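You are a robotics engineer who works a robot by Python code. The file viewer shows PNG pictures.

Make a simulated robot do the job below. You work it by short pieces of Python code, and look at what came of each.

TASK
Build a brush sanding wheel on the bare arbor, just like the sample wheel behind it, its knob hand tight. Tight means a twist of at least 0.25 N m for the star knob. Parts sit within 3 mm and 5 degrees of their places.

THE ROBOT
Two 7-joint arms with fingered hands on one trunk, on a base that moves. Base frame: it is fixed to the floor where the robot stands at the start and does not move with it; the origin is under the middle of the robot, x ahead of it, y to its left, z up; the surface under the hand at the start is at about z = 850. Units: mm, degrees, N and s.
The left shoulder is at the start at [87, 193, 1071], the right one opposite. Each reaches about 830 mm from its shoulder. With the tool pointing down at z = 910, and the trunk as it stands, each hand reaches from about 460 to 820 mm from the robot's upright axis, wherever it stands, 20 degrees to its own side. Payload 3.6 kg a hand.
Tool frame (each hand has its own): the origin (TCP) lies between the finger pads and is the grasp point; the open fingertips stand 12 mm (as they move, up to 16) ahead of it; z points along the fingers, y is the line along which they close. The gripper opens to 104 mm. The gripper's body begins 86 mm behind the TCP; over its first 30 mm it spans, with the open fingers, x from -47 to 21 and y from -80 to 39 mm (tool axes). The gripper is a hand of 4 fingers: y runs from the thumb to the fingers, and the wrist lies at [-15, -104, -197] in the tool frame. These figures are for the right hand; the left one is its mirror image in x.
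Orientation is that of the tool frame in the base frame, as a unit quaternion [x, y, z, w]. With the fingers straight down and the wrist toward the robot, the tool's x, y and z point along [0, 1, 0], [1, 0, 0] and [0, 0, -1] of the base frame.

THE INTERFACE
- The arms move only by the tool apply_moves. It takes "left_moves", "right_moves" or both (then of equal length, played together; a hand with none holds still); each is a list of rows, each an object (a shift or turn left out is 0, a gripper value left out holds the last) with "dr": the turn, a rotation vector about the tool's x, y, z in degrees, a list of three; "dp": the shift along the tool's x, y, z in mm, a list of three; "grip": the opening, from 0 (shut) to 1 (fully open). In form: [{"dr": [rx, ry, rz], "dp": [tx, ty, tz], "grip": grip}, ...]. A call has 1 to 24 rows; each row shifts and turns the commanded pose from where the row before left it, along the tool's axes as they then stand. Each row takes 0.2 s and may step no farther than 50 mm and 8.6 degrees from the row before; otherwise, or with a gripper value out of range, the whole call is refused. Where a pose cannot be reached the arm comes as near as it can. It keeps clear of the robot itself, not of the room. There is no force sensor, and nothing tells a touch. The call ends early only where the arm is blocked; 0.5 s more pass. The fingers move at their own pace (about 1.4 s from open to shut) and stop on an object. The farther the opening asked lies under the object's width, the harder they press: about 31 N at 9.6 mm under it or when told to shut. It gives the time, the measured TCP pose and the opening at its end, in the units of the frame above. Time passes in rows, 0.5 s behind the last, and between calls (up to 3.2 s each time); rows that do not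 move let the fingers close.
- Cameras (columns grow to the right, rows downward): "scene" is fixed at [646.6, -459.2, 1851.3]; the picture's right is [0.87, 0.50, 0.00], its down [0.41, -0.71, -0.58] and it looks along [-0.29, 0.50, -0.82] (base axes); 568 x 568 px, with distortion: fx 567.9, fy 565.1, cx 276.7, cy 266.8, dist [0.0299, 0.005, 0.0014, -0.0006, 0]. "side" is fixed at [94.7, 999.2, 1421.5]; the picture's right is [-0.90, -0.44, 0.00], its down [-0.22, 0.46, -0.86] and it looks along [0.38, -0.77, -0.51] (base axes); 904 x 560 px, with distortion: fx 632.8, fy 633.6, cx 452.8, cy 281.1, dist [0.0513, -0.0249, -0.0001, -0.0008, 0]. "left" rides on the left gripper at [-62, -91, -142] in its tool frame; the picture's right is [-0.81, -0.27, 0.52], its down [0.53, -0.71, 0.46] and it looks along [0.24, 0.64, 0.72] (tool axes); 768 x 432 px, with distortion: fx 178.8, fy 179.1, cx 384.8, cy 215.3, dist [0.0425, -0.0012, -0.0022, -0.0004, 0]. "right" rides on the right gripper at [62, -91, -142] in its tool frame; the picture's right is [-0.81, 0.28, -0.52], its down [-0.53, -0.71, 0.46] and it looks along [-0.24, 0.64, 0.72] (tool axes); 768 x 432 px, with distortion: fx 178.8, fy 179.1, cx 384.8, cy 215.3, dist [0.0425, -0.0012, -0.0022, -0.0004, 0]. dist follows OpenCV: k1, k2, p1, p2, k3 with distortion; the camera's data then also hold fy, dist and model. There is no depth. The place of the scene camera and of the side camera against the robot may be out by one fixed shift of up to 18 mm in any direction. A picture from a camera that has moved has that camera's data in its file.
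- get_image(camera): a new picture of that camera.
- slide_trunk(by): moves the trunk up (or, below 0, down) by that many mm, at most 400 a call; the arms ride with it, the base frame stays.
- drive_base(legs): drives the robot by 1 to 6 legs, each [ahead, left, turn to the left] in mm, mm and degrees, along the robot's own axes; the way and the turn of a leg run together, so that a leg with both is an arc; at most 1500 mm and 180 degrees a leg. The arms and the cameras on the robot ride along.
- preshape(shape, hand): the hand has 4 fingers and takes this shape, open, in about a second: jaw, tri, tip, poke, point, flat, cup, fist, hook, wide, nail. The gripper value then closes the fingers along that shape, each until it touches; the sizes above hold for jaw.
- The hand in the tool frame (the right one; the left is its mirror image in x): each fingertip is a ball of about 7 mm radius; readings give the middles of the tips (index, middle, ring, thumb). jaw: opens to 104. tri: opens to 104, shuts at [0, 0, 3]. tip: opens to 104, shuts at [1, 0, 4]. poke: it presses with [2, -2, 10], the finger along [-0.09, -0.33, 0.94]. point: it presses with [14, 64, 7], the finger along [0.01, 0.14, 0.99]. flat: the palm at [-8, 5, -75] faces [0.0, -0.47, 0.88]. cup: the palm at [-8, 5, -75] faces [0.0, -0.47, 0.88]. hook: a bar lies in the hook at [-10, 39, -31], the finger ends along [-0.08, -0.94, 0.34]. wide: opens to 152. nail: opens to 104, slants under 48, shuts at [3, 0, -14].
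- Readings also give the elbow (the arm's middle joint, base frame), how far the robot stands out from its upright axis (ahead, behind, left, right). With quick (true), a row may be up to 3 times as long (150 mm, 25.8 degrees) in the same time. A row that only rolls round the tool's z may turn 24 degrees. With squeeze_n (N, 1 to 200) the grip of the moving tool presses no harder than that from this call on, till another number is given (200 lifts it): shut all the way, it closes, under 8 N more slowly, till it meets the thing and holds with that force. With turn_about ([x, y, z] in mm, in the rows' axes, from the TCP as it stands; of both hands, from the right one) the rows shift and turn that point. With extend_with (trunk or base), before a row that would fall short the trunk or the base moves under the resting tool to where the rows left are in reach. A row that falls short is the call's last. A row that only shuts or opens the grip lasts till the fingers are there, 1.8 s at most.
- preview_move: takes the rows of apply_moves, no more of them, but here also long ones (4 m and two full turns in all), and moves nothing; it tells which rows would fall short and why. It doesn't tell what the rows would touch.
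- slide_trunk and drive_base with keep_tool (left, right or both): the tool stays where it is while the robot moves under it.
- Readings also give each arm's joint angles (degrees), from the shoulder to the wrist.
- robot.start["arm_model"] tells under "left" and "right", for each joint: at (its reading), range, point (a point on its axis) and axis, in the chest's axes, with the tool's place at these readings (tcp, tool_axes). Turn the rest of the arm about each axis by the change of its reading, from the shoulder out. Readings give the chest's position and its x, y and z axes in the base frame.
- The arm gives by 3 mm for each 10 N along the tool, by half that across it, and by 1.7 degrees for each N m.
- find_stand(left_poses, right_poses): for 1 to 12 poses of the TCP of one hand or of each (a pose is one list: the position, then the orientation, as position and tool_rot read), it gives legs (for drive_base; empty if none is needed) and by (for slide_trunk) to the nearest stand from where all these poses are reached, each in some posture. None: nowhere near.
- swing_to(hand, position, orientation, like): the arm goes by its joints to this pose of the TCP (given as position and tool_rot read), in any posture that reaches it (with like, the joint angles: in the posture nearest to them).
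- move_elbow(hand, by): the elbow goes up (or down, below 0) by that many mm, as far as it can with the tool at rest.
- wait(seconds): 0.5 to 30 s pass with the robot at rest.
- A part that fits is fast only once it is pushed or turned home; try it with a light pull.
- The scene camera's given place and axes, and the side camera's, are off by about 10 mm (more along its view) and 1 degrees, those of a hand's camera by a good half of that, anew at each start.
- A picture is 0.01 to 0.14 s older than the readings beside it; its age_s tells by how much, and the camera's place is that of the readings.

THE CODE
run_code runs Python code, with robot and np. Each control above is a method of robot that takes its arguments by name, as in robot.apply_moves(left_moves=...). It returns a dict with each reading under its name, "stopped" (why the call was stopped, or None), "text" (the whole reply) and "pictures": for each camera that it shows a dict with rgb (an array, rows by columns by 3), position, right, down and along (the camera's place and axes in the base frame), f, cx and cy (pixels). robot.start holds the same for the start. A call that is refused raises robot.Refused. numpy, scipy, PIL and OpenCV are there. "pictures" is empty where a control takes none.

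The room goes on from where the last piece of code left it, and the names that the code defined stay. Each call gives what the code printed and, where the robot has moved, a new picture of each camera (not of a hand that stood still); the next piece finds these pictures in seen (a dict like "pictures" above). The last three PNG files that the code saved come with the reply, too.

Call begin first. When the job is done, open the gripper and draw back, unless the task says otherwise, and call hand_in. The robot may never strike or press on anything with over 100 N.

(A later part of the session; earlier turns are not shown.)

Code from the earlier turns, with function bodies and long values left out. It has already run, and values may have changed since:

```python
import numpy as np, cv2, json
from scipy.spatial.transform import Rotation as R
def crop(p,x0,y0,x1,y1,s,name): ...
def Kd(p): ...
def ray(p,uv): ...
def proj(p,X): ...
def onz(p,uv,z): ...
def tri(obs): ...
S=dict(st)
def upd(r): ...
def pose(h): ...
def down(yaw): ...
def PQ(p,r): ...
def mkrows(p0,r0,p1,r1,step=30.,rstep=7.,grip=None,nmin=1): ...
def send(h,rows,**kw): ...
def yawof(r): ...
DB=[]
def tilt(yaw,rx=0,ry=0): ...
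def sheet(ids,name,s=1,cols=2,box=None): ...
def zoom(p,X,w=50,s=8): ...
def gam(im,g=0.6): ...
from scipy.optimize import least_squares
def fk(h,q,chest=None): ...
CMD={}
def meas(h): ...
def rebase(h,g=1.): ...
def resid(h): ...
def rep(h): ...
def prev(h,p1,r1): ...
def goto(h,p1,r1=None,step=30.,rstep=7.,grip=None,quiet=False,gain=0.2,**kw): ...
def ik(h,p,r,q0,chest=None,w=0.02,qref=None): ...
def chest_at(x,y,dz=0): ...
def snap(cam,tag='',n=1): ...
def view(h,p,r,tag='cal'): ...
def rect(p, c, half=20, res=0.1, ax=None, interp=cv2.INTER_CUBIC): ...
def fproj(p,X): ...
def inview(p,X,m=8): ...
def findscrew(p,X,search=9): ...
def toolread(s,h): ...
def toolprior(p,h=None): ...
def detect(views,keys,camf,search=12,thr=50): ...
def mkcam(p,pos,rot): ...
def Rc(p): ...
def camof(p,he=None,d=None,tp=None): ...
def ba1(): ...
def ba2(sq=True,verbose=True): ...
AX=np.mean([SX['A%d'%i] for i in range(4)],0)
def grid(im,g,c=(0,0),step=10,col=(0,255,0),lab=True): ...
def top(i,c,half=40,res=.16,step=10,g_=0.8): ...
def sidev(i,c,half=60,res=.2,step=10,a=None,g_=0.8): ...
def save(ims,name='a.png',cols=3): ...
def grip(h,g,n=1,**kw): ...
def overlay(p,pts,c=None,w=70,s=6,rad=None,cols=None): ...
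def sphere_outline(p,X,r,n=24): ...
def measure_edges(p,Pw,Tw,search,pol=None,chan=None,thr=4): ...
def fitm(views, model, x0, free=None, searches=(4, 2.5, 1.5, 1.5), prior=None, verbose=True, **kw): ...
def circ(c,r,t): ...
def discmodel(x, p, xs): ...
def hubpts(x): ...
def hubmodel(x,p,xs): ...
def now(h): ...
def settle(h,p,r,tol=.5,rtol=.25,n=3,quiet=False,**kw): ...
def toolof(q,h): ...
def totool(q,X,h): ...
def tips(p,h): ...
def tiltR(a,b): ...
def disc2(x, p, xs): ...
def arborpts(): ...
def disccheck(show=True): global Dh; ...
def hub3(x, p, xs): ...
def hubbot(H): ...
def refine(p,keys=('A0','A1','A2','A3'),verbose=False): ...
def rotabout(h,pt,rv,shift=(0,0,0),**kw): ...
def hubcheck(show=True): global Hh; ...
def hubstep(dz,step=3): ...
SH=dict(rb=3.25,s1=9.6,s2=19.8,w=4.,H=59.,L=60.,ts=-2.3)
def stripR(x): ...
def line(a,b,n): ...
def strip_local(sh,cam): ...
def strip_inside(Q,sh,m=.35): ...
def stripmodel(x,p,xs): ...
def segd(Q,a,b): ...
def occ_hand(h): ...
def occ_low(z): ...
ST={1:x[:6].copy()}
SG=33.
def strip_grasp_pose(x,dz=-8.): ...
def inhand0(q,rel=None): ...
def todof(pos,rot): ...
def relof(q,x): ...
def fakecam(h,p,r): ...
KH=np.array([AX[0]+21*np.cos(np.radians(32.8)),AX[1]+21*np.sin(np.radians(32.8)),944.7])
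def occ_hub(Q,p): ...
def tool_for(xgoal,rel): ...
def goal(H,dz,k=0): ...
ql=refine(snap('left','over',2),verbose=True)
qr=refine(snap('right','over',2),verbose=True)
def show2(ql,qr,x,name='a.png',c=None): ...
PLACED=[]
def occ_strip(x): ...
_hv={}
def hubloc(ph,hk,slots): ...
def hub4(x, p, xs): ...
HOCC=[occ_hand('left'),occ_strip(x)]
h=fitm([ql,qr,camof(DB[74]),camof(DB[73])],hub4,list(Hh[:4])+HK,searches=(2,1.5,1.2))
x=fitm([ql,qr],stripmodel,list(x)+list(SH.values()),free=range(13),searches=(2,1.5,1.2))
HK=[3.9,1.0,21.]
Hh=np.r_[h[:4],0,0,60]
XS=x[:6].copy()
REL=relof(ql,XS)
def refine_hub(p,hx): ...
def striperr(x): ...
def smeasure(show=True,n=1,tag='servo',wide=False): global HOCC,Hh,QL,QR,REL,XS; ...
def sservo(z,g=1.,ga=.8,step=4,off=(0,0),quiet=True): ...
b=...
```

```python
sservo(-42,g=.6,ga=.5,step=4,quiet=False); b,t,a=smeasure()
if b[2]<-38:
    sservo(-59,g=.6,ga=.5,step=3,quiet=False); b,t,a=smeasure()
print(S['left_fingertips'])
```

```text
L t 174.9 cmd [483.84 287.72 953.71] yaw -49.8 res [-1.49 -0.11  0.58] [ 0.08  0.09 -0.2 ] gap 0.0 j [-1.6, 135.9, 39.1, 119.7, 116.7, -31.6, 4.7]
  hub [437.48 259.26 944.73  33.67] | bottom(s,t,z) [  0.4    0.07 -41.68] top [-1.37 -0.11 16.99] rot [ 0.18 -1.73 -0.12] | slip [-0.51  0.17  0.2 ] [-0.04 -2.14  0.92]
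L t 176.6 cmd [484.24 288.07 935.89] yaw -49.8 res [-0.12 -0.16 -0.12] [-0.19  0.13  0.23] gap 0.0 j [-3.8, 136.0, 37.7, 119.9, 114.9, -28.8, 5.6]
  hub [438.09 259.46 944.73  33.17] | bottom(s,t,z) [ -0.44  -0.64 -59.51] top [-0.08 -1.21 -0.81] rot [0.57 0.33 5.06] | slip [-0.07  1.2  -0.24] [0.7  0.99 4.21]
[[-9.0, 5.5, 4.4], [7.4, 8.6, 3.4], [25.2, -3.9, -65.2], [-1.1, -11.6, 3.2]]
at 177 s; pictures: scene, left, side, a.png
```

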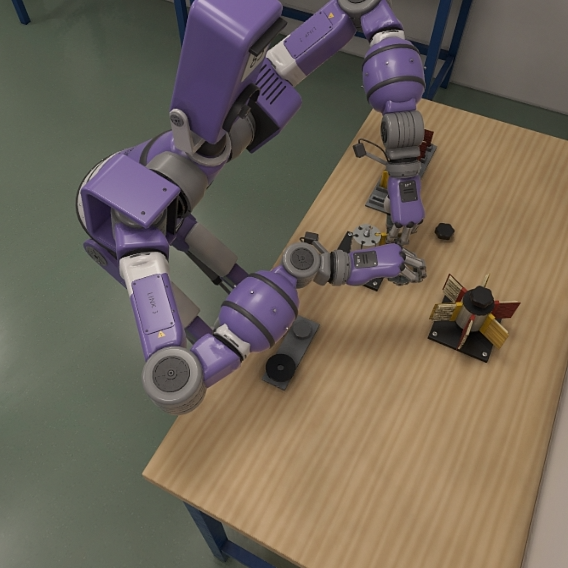

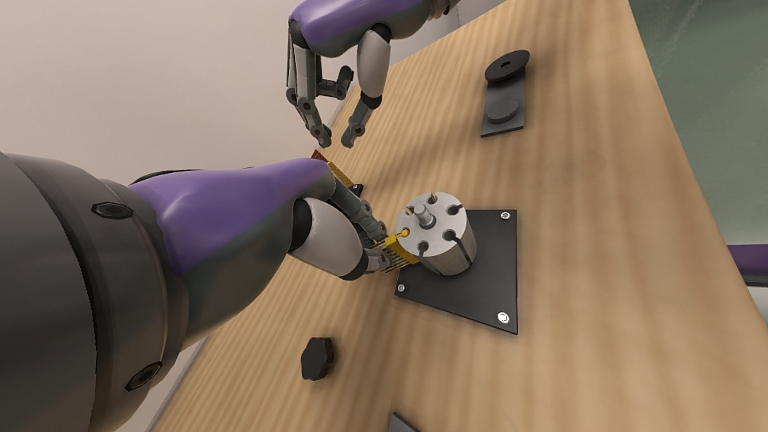

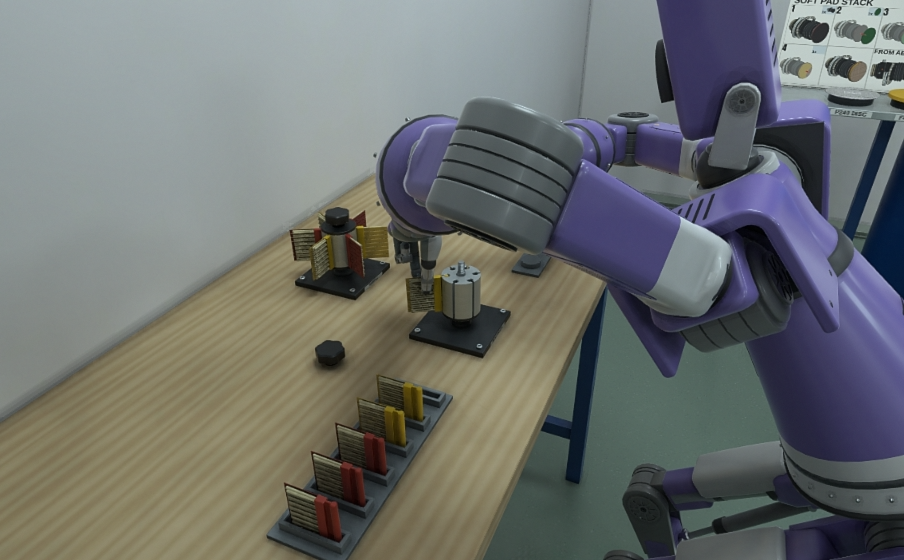

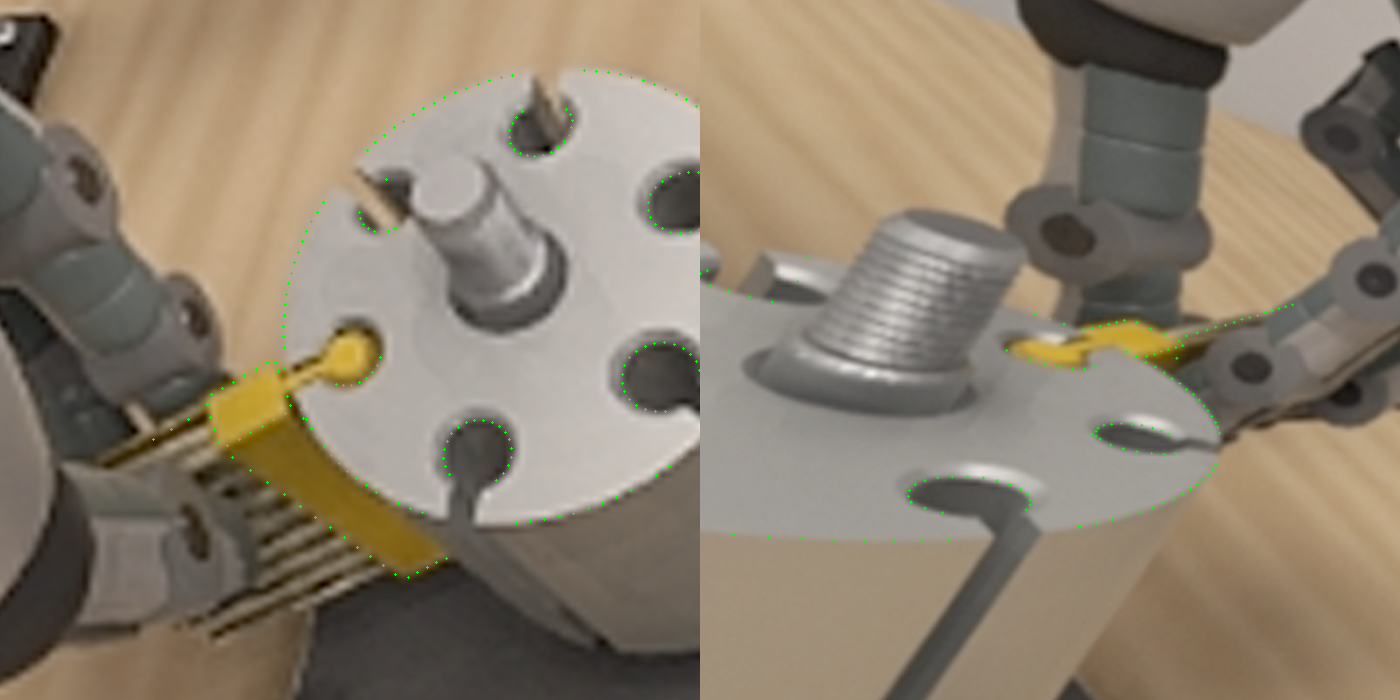

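```python
def arcrows(h,c,ang,n,dz=0):
    p0,r0=CMD[h]; rows=[]; p,r=p0,r0; c=np.array([c[0],c[1],0.])
    for i in range(1,n+1):
        Rr=R.from_euler('z',ang*i/n,degrees=True); p1=c+Rr.apply(p0-c)+[0,0,dz*i/n]; r1=Rr*r0
        rows.append({'dp':[float(v) for v in r.inv().apply(p1-p)],'dr':[float(v) for v in (r.inv()*r1).as_rotvec(degrees=True)]}); p,r=p1,r1
    return rows,p,r
def arc(h,c,ang,dstep=4,dz=0,quiet=False,**kw):
    rows,p,r=arcrows(h,c,ang,int(np.ceil(abs(ang)/dstep)),dz)
    res=send(h,rows,**kw); CMD[h]=(p,r)
    if not quiet: rep(h)
    if res.get('stopped') or 'short' in res['text']: print(res['text'][:400]); rebase(h)
    return res
print(robot.preview_move(left_moves=arcrows('left',AX,64,16)[0])['text'])
def hubphase(guess,show=True):
    global HOCC
    pl=snap('left','hub',1);pr=snap('right','hub',1); ql=refine(pl);qr=refine(pr)
    HOCC=[occ_hand('left')]
    best=None
    hx=np.array([AX[0],AX[1],Hh[2],guess])
    hx=fitm([ql],hub4,hx,free=[3],searches=(4,3),verbose=False)
    hx=fitm([ql,qr],hub4,hx,free=[0,1,3],searches=(3,2,1.2),verbose=True)
    if show: save([overlay(ql,hub4(hx,ql,hx)[0],c=hx[:3],w=70,s=5),cv2.resize(overlay(qr,hub4(hx,qr,hx)[0],c=KH,w=120,s=3),(700,700))])
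    return hx
PLACED=[0]
arc('left',Hh,10,dstep=2.5)
hx=hubphase(41)
```

```text
every row is in reach
left fingertips at the last pose, as now bent (base frame): [[439.0, 305.0, 932.0], [438.0, 323.0, 932.0], [422.0, 338.0, 1000.0], [421.0, 309.0, 933.0]]
L t 177.9 cmd [478.57 295.65 935.89] yaw -39.8 res [ 0.28  0.12 -0.3 ] [-0.06 -0.12 -0.01] gap 0.0 j [-0.9, 135.6, 35.8, 124.6, 99.2, -29.2, 29.1]
fit [437.63 259.38 944.73  38.84] | px [(99, 165, 0.21), (100, 142, 0.22)]
at 178 s; pictures: scene, left, side, a.png
```

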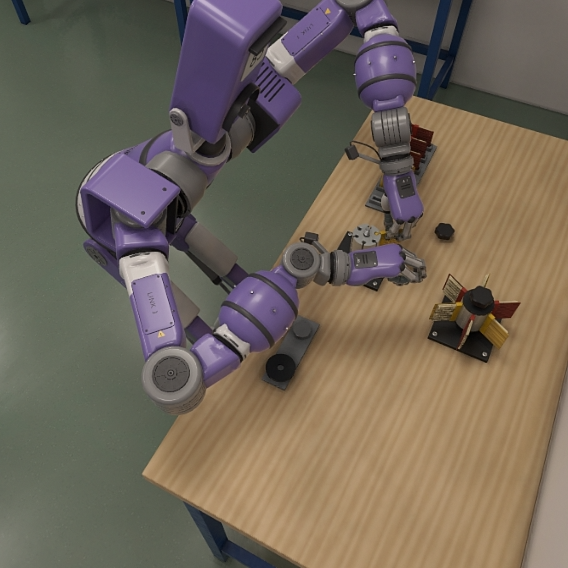

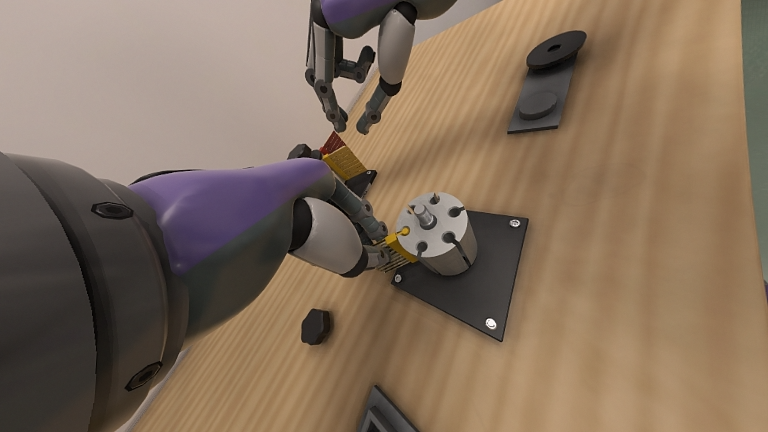

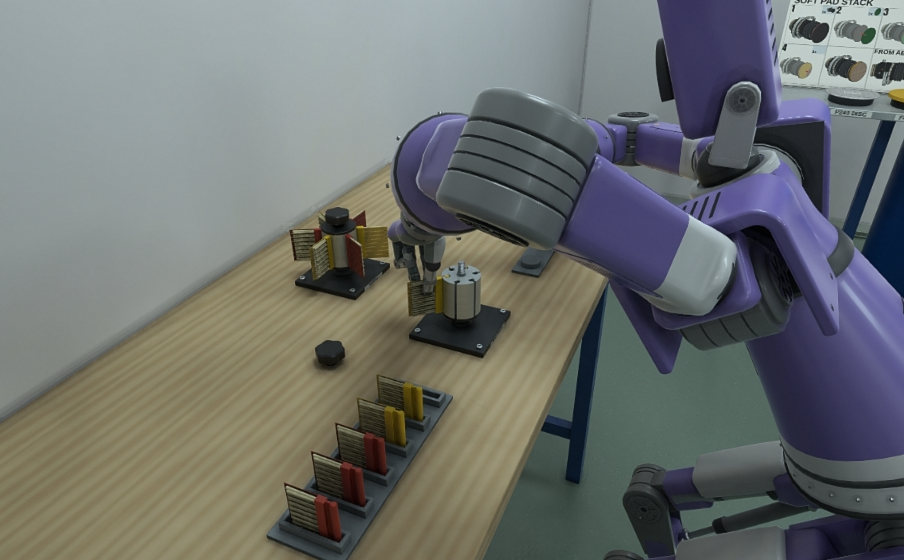

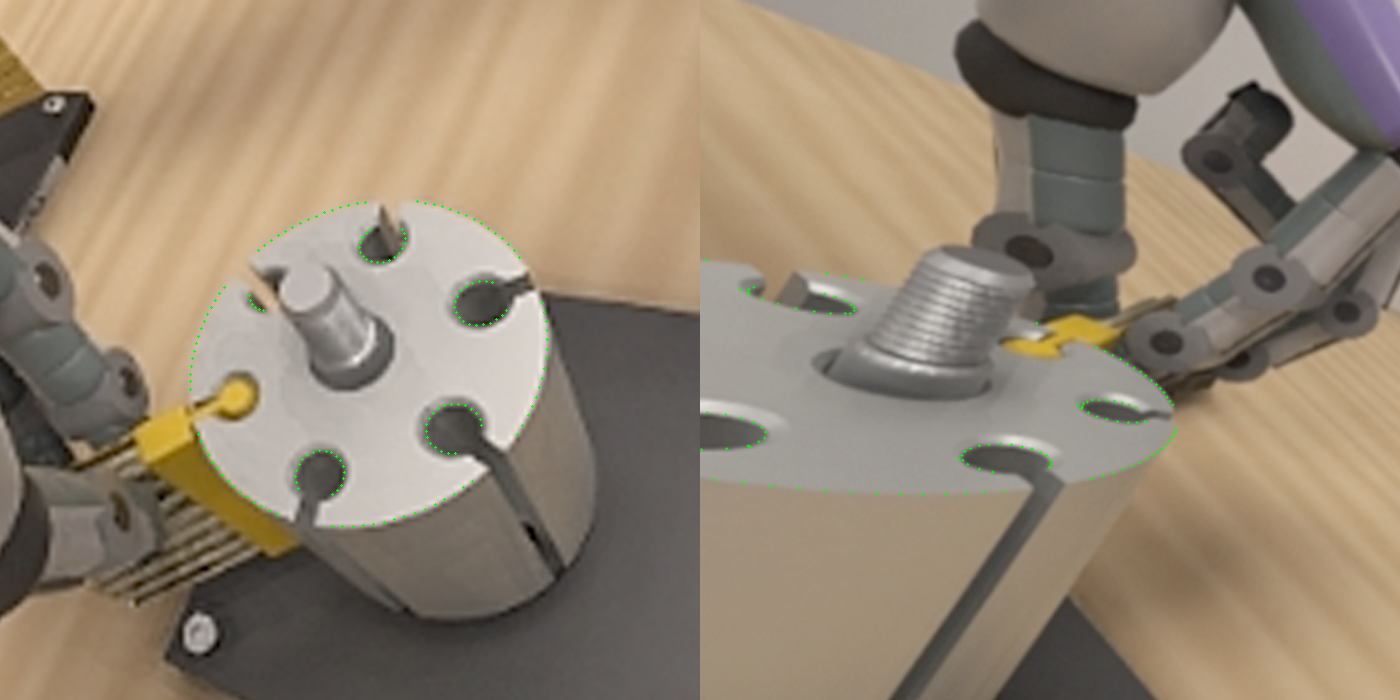

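```python
arc('left',AX,54,dstep=3)
hx=hubphase(92.5)
print(S['left_fingertips'],S['left_elbow'])
```

```text
L t 181.9 cmd [432.29 313.67 935.89] yaw 14.2 res [1.07 1.12 0.75] [ 0.29 -0.06  0.24] gap 0.0 j [-5.6, 138.6, 52.0, 140.5, 75.5, -71.6, 110.9]
fit [437.7  258.72 944.73  91.85] | px [(101, 166, 0.17), (102, 146, 0.16)]
[[-9.6, 3.0, 3.7], [9.2, 5.3, 3.4], [25.2, -3.9, -65.2], [0.3, -5.7, 2.5]] [259.6, 562.4, 1250.7]
at 182 s; pictures: scene, left, side, a.png
```

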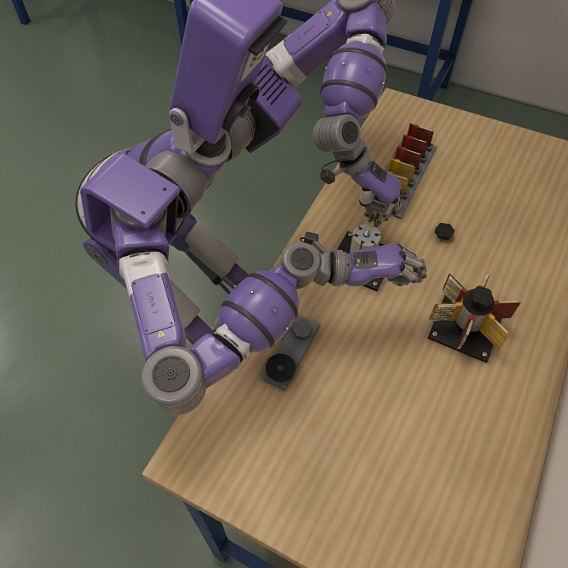

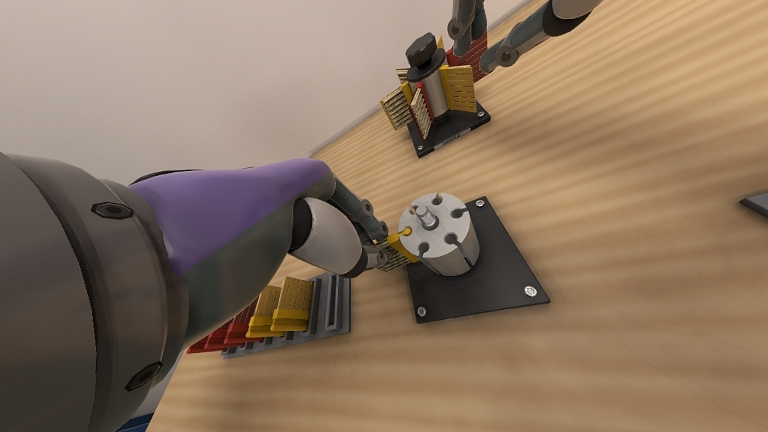

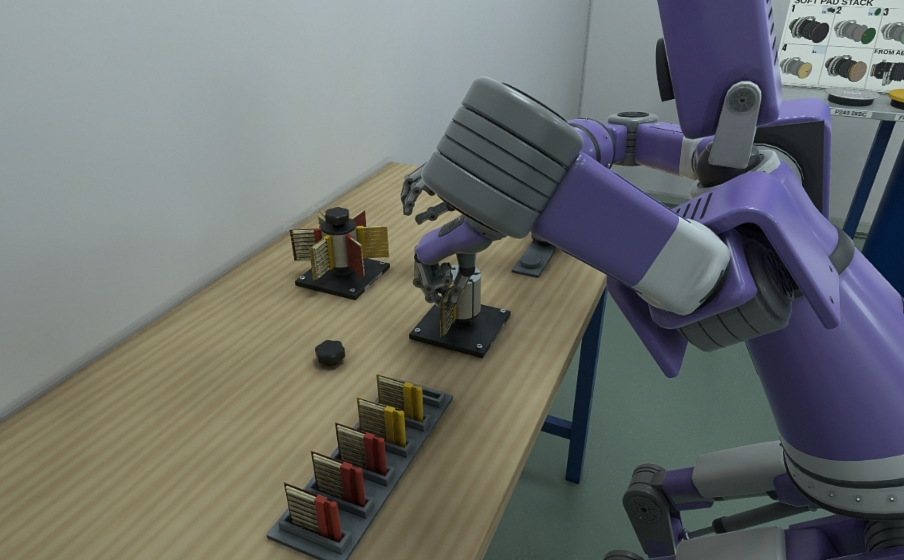

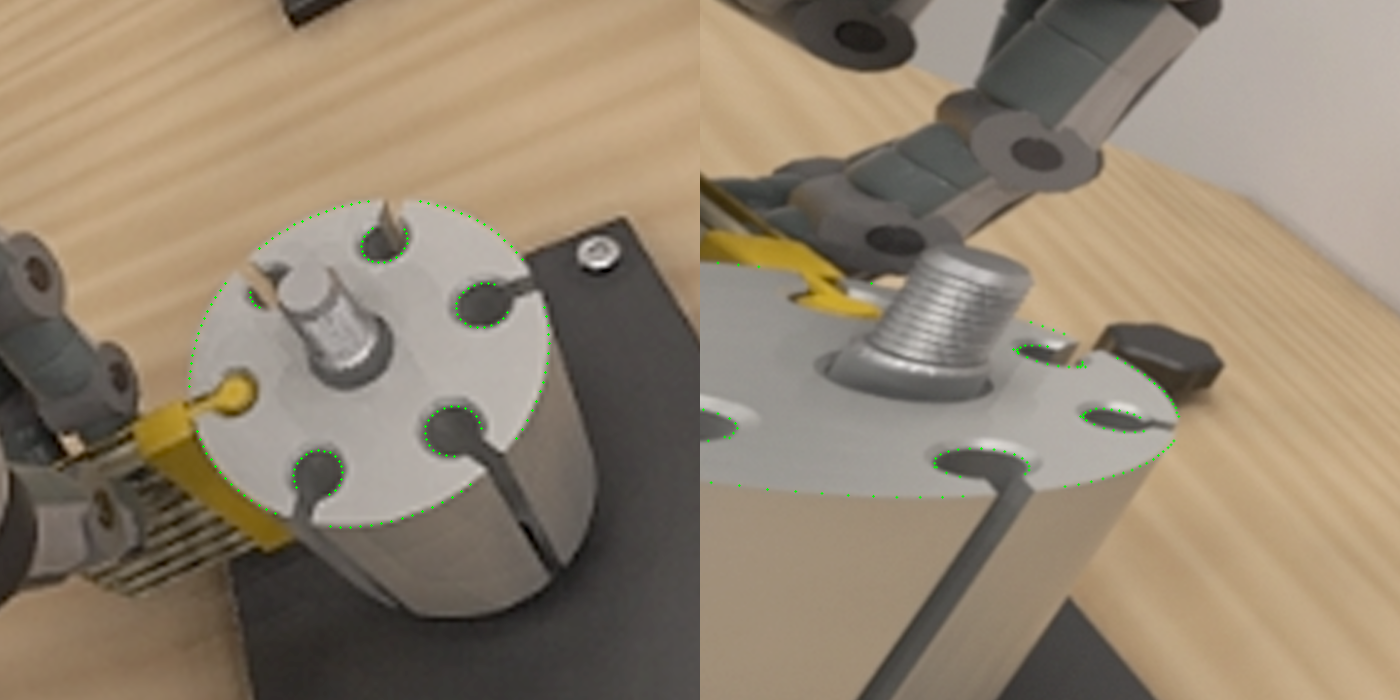

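```python
Hh[:4]=hx
def placedfit(views,ang,x0=None,verbose=False):
    a=np.radians(ang)
    if x0 is None: x0=np.array([Hh[0]+21*np.cos(a),Hh[1]+21*np.sin(a),Hh[2]-1,ang,0,0])
    xr=np.array([Hh[0]+21*np.cos(a),Hh[1]+21*np.sin(a),Hh[2]-1,ang,0,0])
    return fitm(views,stripmodel,x0,searches=(3,2,1.5,1.2),verbose=verbose,prior=lambda y:(y-xr)*np.array([.5,.5,.3,.03,.3,.3]))
def lagcheck():
    ql=refine(snap('left','lag',1));qr=refine(snap('right','lag',1))
    hx=fitm([ql,qr],hub4,Hh[:4],free=[0,1,3],searches=(2,1.2),verbose=False); Hh[:4]=hx
    x=placedfit([ql,qr],Hh[3]); print('hub',hx,'strip',x,'yaw-slot %.1f'%(x[3]-Hh[3]))
    save([overlay(ql,stripmodel(x,ql,x)[0],w=50,s=7),cv2.resize(overlay(qr,stripmodel(x,qr,x)[0],c=x[:3],w=120,s=3),(700,700))])
    return x[3]-Hh[3]
e=lagcheck()
arc('left',AX,-3.5,dstep=2)
e=lagcheck()
```

```text
hub [437.7  258.71 944.73  91.84] strip [437.22 279.75 943.92  97.09  -0.28   0.27] yaw-slot 5.2
L t 182.6 cmd [435.63 313.9  935.89] yaw 10.7 res [0.05 0.76 1.21] [ 0.31 -0.12  0.1 ] gap 0.0 j [-5.6, 137.2, 51.5, 140.3, 74.3, -69.6, 106.8]
hub [437.91 258.75 944.73  91.21] strip [437.97 279.3  943.93  95.45   0.02  -0.14] yaw-slot 4.2
at 183 s; pictures: scene, left, side, a.png
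```

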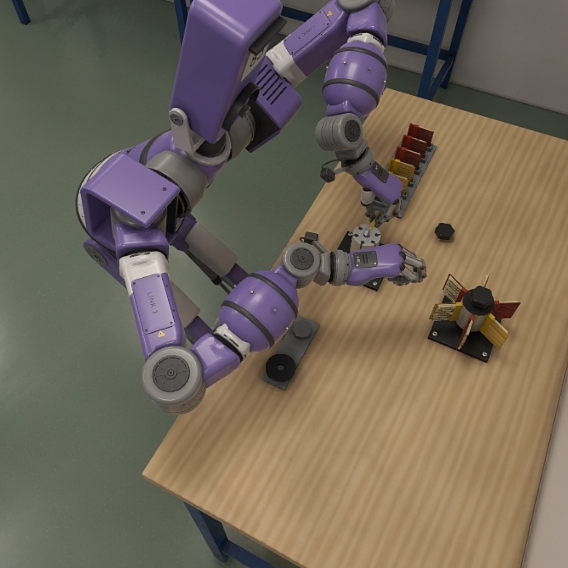

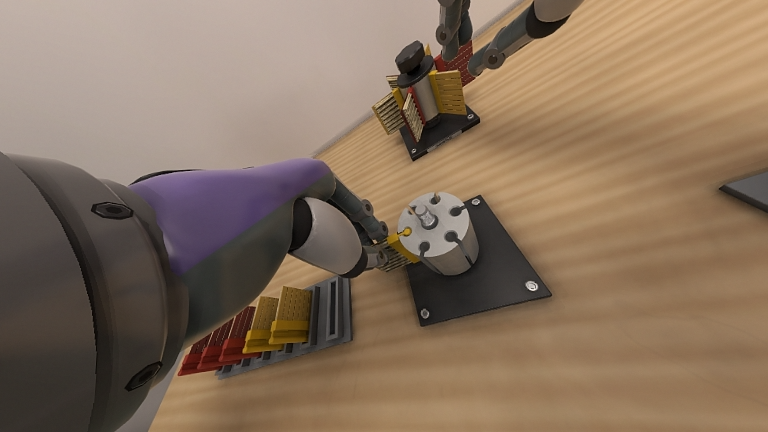

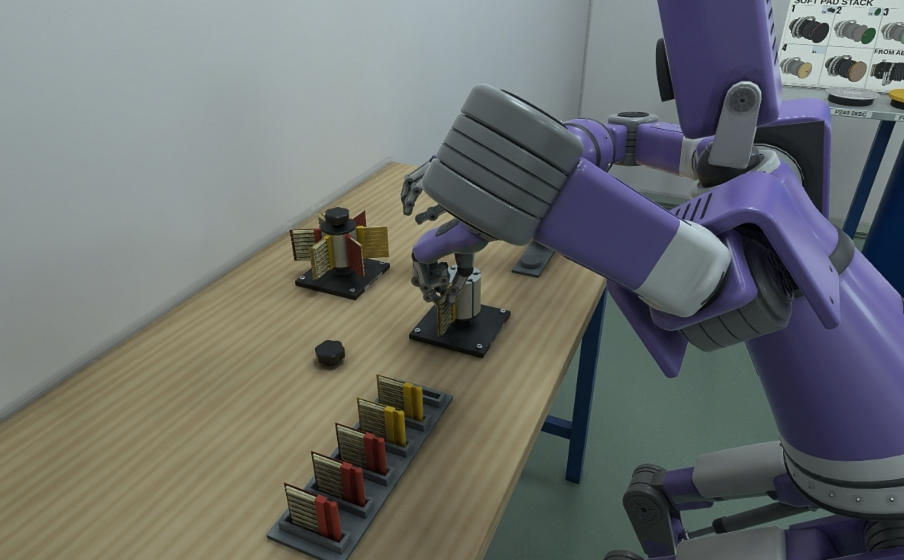

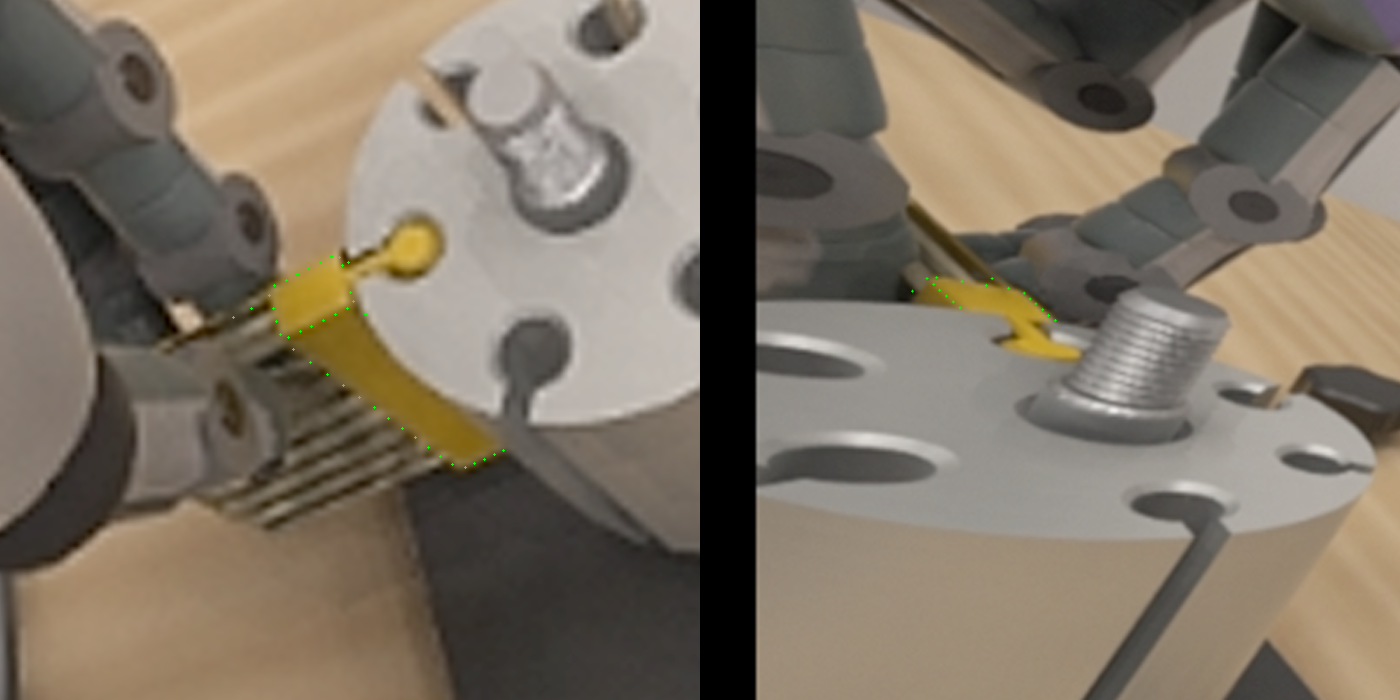

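```python
def beadpos(ang): return np.array([Hh[0]+21*np.cos(np.radians(ang)),Hh[1]+21*np.sin(np.radians(ang)),Hh[2]])
arc('left',beadpos(Hh[3]),-3.5,dstep=2)
e=lagcheck(); print(S['left_fingertips'])
grip('left',.19)
goto('left',CMD['left'][0]+[0,0,30],step=8,gain=0)
e=lagcheck()
```

```text
L t 183.6 cmd [437.72 313.95 935.89] yaw 7.2 res [0.85 1.82 1.5 ] [0.1  0.06 0.05] gap 0.0 j [-5.5, 135.3, 50.9, 139.8, 73.6, -67.3, 102.0]
hub [438.   259.05 944.73  89.81] strip [438.52 279.81 943.99  91.25   0.47  -0.15] yaw-slot 1.4
[[-9.6, 3.0, 3.7], [9.2, 5.3, 3.4], [25.2, -3.9, -65.2], [0.3, -5.7, 2.5]]
gap 20.5 tips [[-9.4, 16.9, 4.3], [9.2, 16.8, 2.2], [25.9, -6.7, -55.9], [-0.3, -17.1, 3.0]]
L t 186.2 cmd [437.72 313.95 965.89] yaw 7.2 res [-0.37  0.42  1.27] [0.15 0.05 0.21] gap 20.7 j [-1.2, 134.8, 53.1, 138.2, 80.7, -68.3, 97.5]
hub [437.77 259.09 944.73  89.62] strip [437.35 280.37 944.06  89.57  -0.36   0.85] yaw-slot -0.1
at 186 s; pictures: scene, left, side, a.png
```

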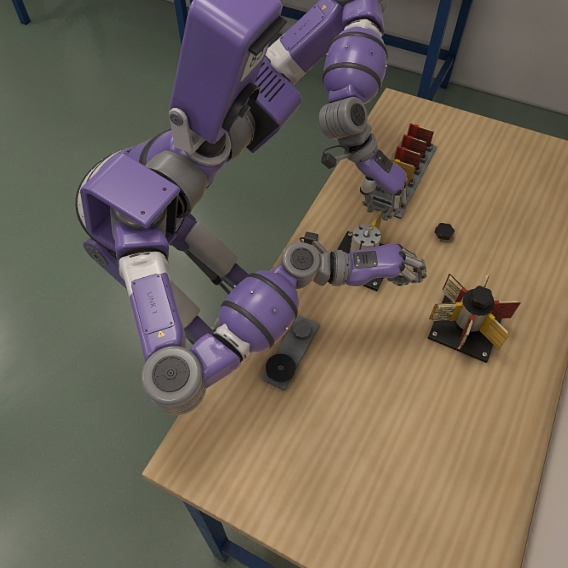

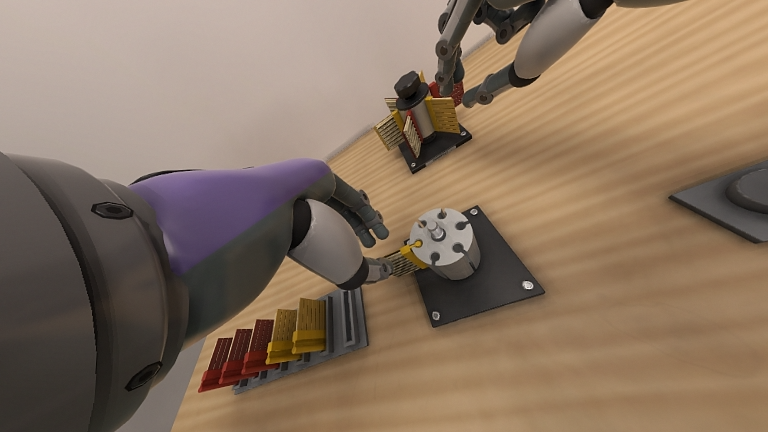

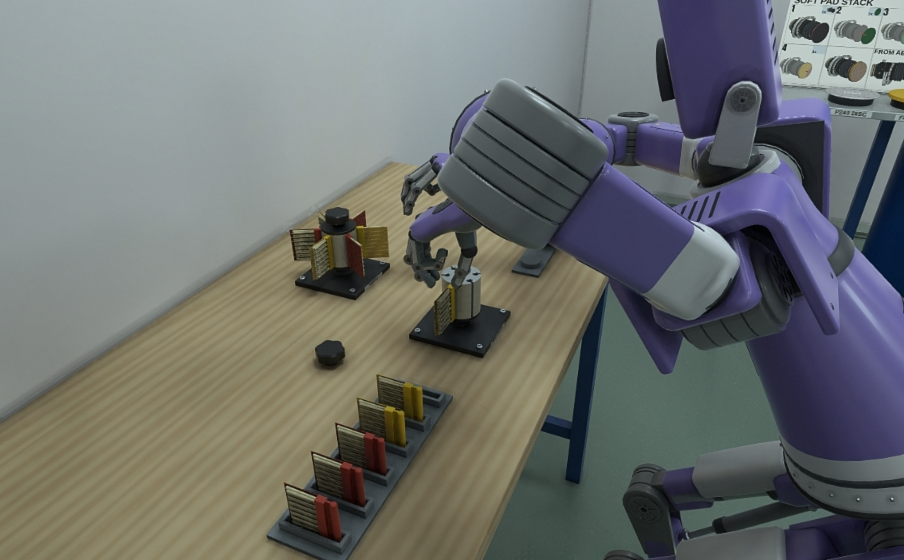

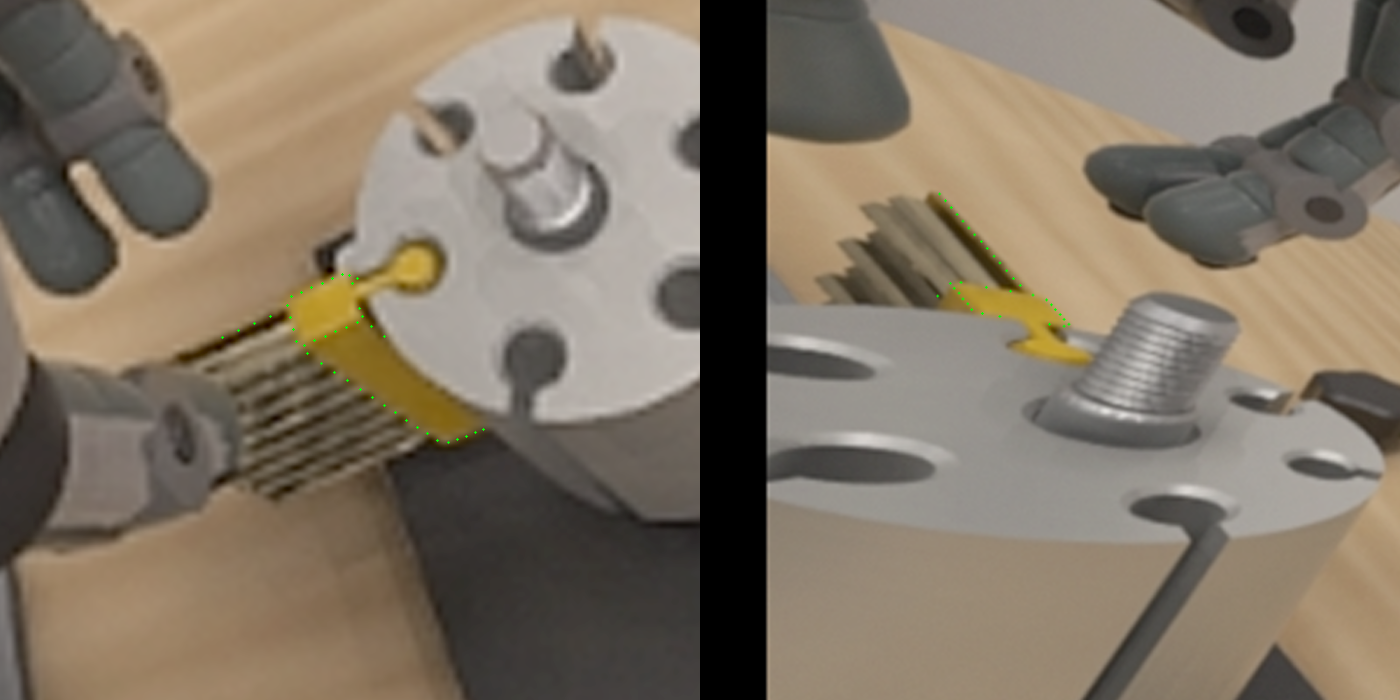

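```python
Hh[3]-=60; PLACED=[1]
goto('left',[440,380,1010],down(-30),gain=0)
goto('left',[440,520,990],down(-87.5),gain=0)
qa=camof(snap('left','rack',2))
goto('left',[430,590,975],down(-87.5),gain=0)
qb=camof(snap('left','rack',2))
OCCR=[occ_hand('left'),occ_low(872)]
ims=[]
for k in range(2,7):
    x0=ST[1]+[-1.93*(k-1),45.95*(k-1),0,0,0,0]; x0[4]=0
    others=[occ_strip(ST[1]+[-1.93*(j-1),45.95*(j-1),0,0,0,0]) for j in range(2,7) if j!=k]
    OCC=OCCR+others
    V=[q for q in (qa,qb,camof(DB[31]),camof(DB[32]),camof(DB[76]),camof(DB[79])) if inview(q,x0[:3],15)]
    ST[k]=fitm(V,stripmodel,x0,searches=(2.5,1.5,1.2),prior=lambda y:(y-x0)*.2)
    ims.append(overlay(qb,stripmodel(ST[k],qb,ST[k])[0],w=45,s=5))
save(ims)
```

```text
L t 188.0 cmd [ 440.  380. 1010.] yaw -30.0 res [-0.26  0.17  0.32] [ 0.25 -0.05 -0.25] gap 20.7 j [3.6, 109.7, 53.2, 129.1, 100.2, -61.2, 26.9]
L t 190.2 cmd [440. 520. 990.] yaw -87.5 res [1.14 0.97 0.52] [-0.34 -0.24 -0.07] gap 20.7 j [-8.1, 105.1, 53.1, 92.1, 137.1, -87.2, -71.3]
L t 191.3 cmd [430. 590. 975.] yaw -87.5 res [-0.04  1.12  1.38] [0.2  0.04 0.04] gap 20.7 j [-7.6, 101.4, 51.4, 82.9, 134.3, -95.3, -80.5]
fit [388.78 478.11 914.32   3.74   0.64   0.8 ] | px [(111, 90, 0.32), (112, 81, 0.31), (31, 68, 0.36), (32, 90, 0.34), (76, 76, 0.25), (79, 74, 0.26)]
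fit [386.89 524.17 914.52   3.53  -1.18   0.23] | px [(111, 91, 0.37), (112, 77, 0.28), (31, 49, 0.53), (32, 91, 0.45), (76, 62, 0.31), (79, 45, 0.41)]
fit [385.23 569.7  914.53   4.48  -0.79   1.06] | px [(111, 48, 0.38), (112, 80, 0.38), (31, 42, 0.42), (32, 51, 0.39), (76, 63, 0.23)]
fit [383.19 616.04 914.88   3.69   8.86   1.46] | px [(111, 41, 0.55), (112, 75, 0.19), (32, 37, 0.43), (76, 66, 0.37)]
fit [381.9  661.95 916.04   4.98 -31.61   3.79] | px [(112, 50, 0.28), (76, 53, 0.29)]
at 191 s; pictures: scene, left, side, a.png
```

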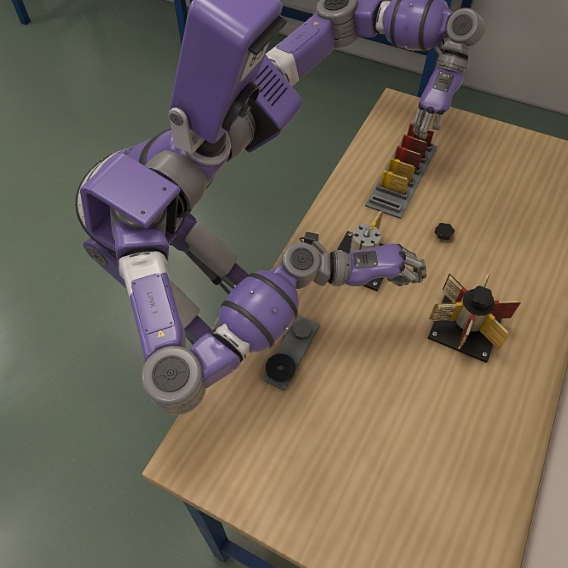

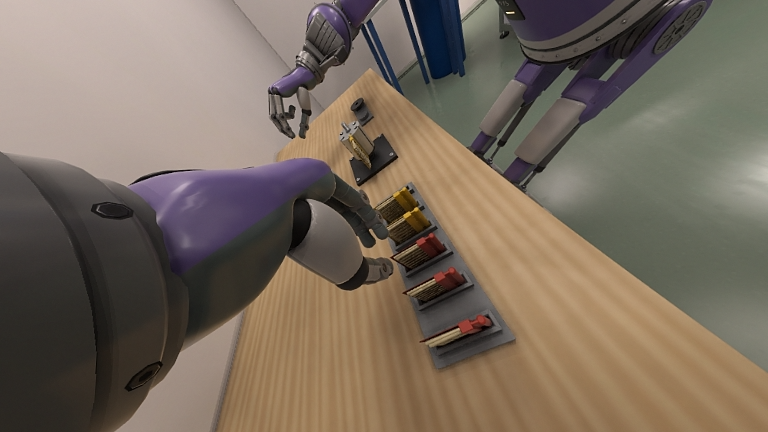

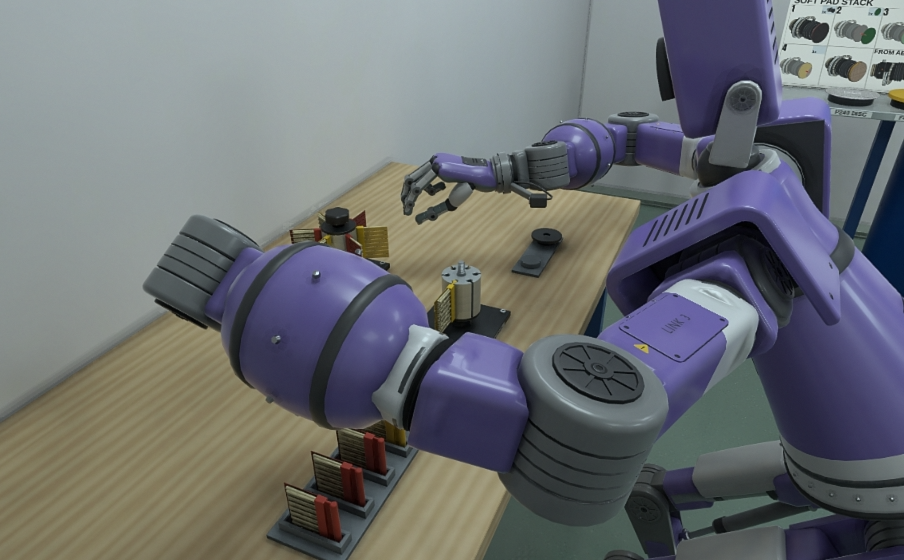

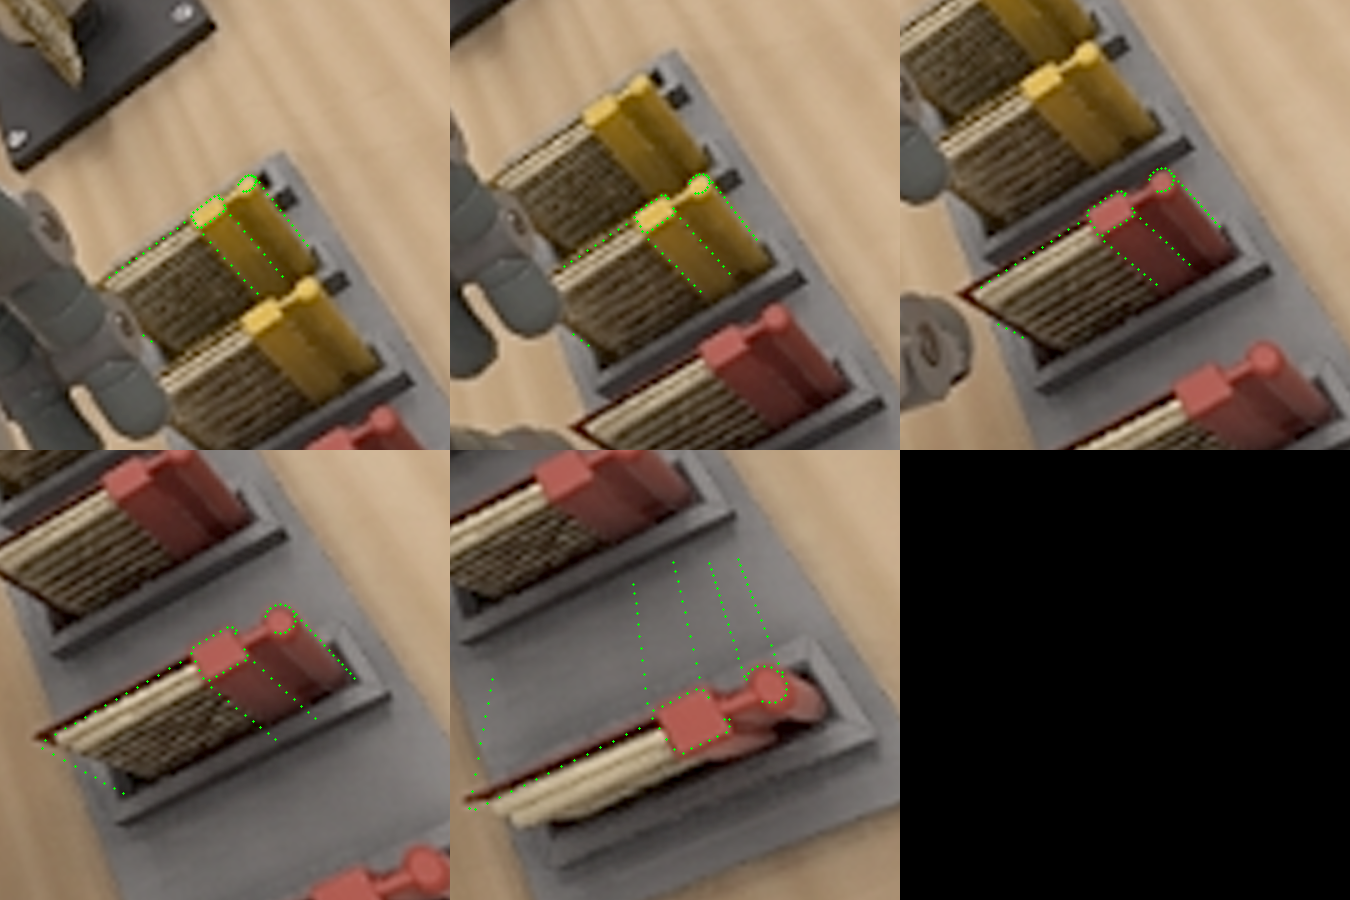

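```python
for k in range(2,7): ST[k]=np.array([390.7-1.9*(k-1),432.3+45.9*(k-1),914.3,2.6,0,0])
REL0=(np.array([-33.,-3.5,-8.]),R.from_matrix(np.diag([1.,-1,-1]))*R.from_rotvec([0,0,-2.],degrees=True))
def pick(k):
    global OCC,REL,XS
    x=ST[k]; Rz=R.from_euler('z',x[3],degrees=True); gp=x[:3]+Rz.apply([SG,-1.5,-8]); gr=down(x[3]-90)
    goto('left',gp+[0,0,70],gr,gain=0,grip=.19,quiet=True)
    goto('left',gp+[0,0,26],gr,gain=0,step=15,quiet=True)
    settle('left',gp+[0,0,26],gr,tol=1.2,rtol=.4,n=2,quiet=True)
    q=camof(snap('left','above',1)); OCC=OCCR
    y=fitm([q],stripmodel,x,free=[0,1],searches=(2.5,1.5,1.2),verbose=False); print('seen off',y[:2]-x[:2],'tcp err',now('left')[0]-gp-[0,0,26],'gap',S['left_finger_gap'])
    assert np.linalg.norm(y[:2]-x[:2])<2.5 and np.linalg.norm(now('left')[0]-gp-[0,0,26])<3 and 15<S['left_finger_gap']<24
    goto('left',CMD['left'][0]+[0,0,-26],step=5,gain=0,quiet=True)
    settle('left',gp,gr,tol=1.3,rtol=.5,n=1,quiet=True); print('tcp err',now('left')[0]-gp)
    grip('left',0,squeeze_n=10)
    goto('left',CMD['left'][0]+[0,0,24],step=4,gain=0,quiet=True)
    goto('left',CMD['left'][0]+[0,0,100],step=20,gain=0)
    q=camof(snap('left','lifted',2)); OCC=[occ_hand('left')]
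    x0=inhand0(q,REL0); XS=fitm([q],stripmodel,x0,free=[0,1,3,4,5],searches=(4,2.5,1.5,1.2)); REL=relof(q,XS)
    print('rel',REL[0],(REL[1]*R.from_matrix(np.diag([1.,-1,-1]))).as_rotvec(degrees=True),S['left_fingertips'])
    save([overlay(q,stripmodel(XS,q,XS)[0],w=50,s=7)],'b.png')
def placed_occ():
    out=[]
    for k in PLACED:
        a=Hh[3]+60*k; out.append(occ_strip(np.r_[beadpos(a)-[0,0,1],a,0,0]))
    return out
def bring():
    global OCC,KH
    KH=beadpos(Hh[3])
    p1,r1=tool_for(goal(Hh,32),REL); goto('left',p1+[10,50,0],r1,gain=0,quiet=True)
    p1,r1=tool_for(goal(Hh,20),REL); goto('left',p1,r1,step=15,gain=0)
    OCC=[occ_hand('left'),occ_hub]+placed_occ()
    return smeasure(wide=True)
pick(4)
bring()
```

```text
seen off [-0.27 -0.36] tcp err [-0.06  1.13 -0.11] gap 20.7
tcp err [ 0.08 -0.58 -0.2 ]
gap 5.9 tips [[-8.3, 8.1, 3.9], [9.6, 7.9, 3.2], [25.1, -7.5, -56.9], [-0.1, -8.5, 2.0]]
L t 200.1 cmd [ 417.01  568.68 1029.93] yaw -87.3 res [-1.13  0.11  1.34] [ 0.33  0.04 -0.13] gap 5.5 j [0.3, 102.7, 53.2, 85.5, 136.5, -100.0, -71.8]
fit [ 380.82  570.74 1039.94    8.48    1.93   -1.45] | px [(114, 77, 0.25)]
rel [-34.65  -3.5   -8.  ] [ 1.81  1.38 -5.91] [[-8.2, 8.3, 4.5], [9.6, 7.9, 3.2], [25.4, -4.5, -65.7], [-0.1, -8.5, 2.0]]
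L t 203.5 cmd [ 489.1   279.88 1014.77] yaw -66.3 res [ 0.19  0.2  -0.21] [ 0.31 -0.    0.23] gap 3.7 j [-9.5, 131.8, 56.2, 107.9, 133.6, -48.7, -22.6]
  hub [437.66 258.77 944.73  29.86] | bottom(s,t,z) [-1.2  -0.99 21.51] top [ 1.61  0.48 80.12] rot [-1.41  2.76  1.27] | slip [ 1.34 -0.76 -1.37] [-1.68  2.9   1.27]
at 204 s; pictures: scene, left, side, b.png, a.png
```

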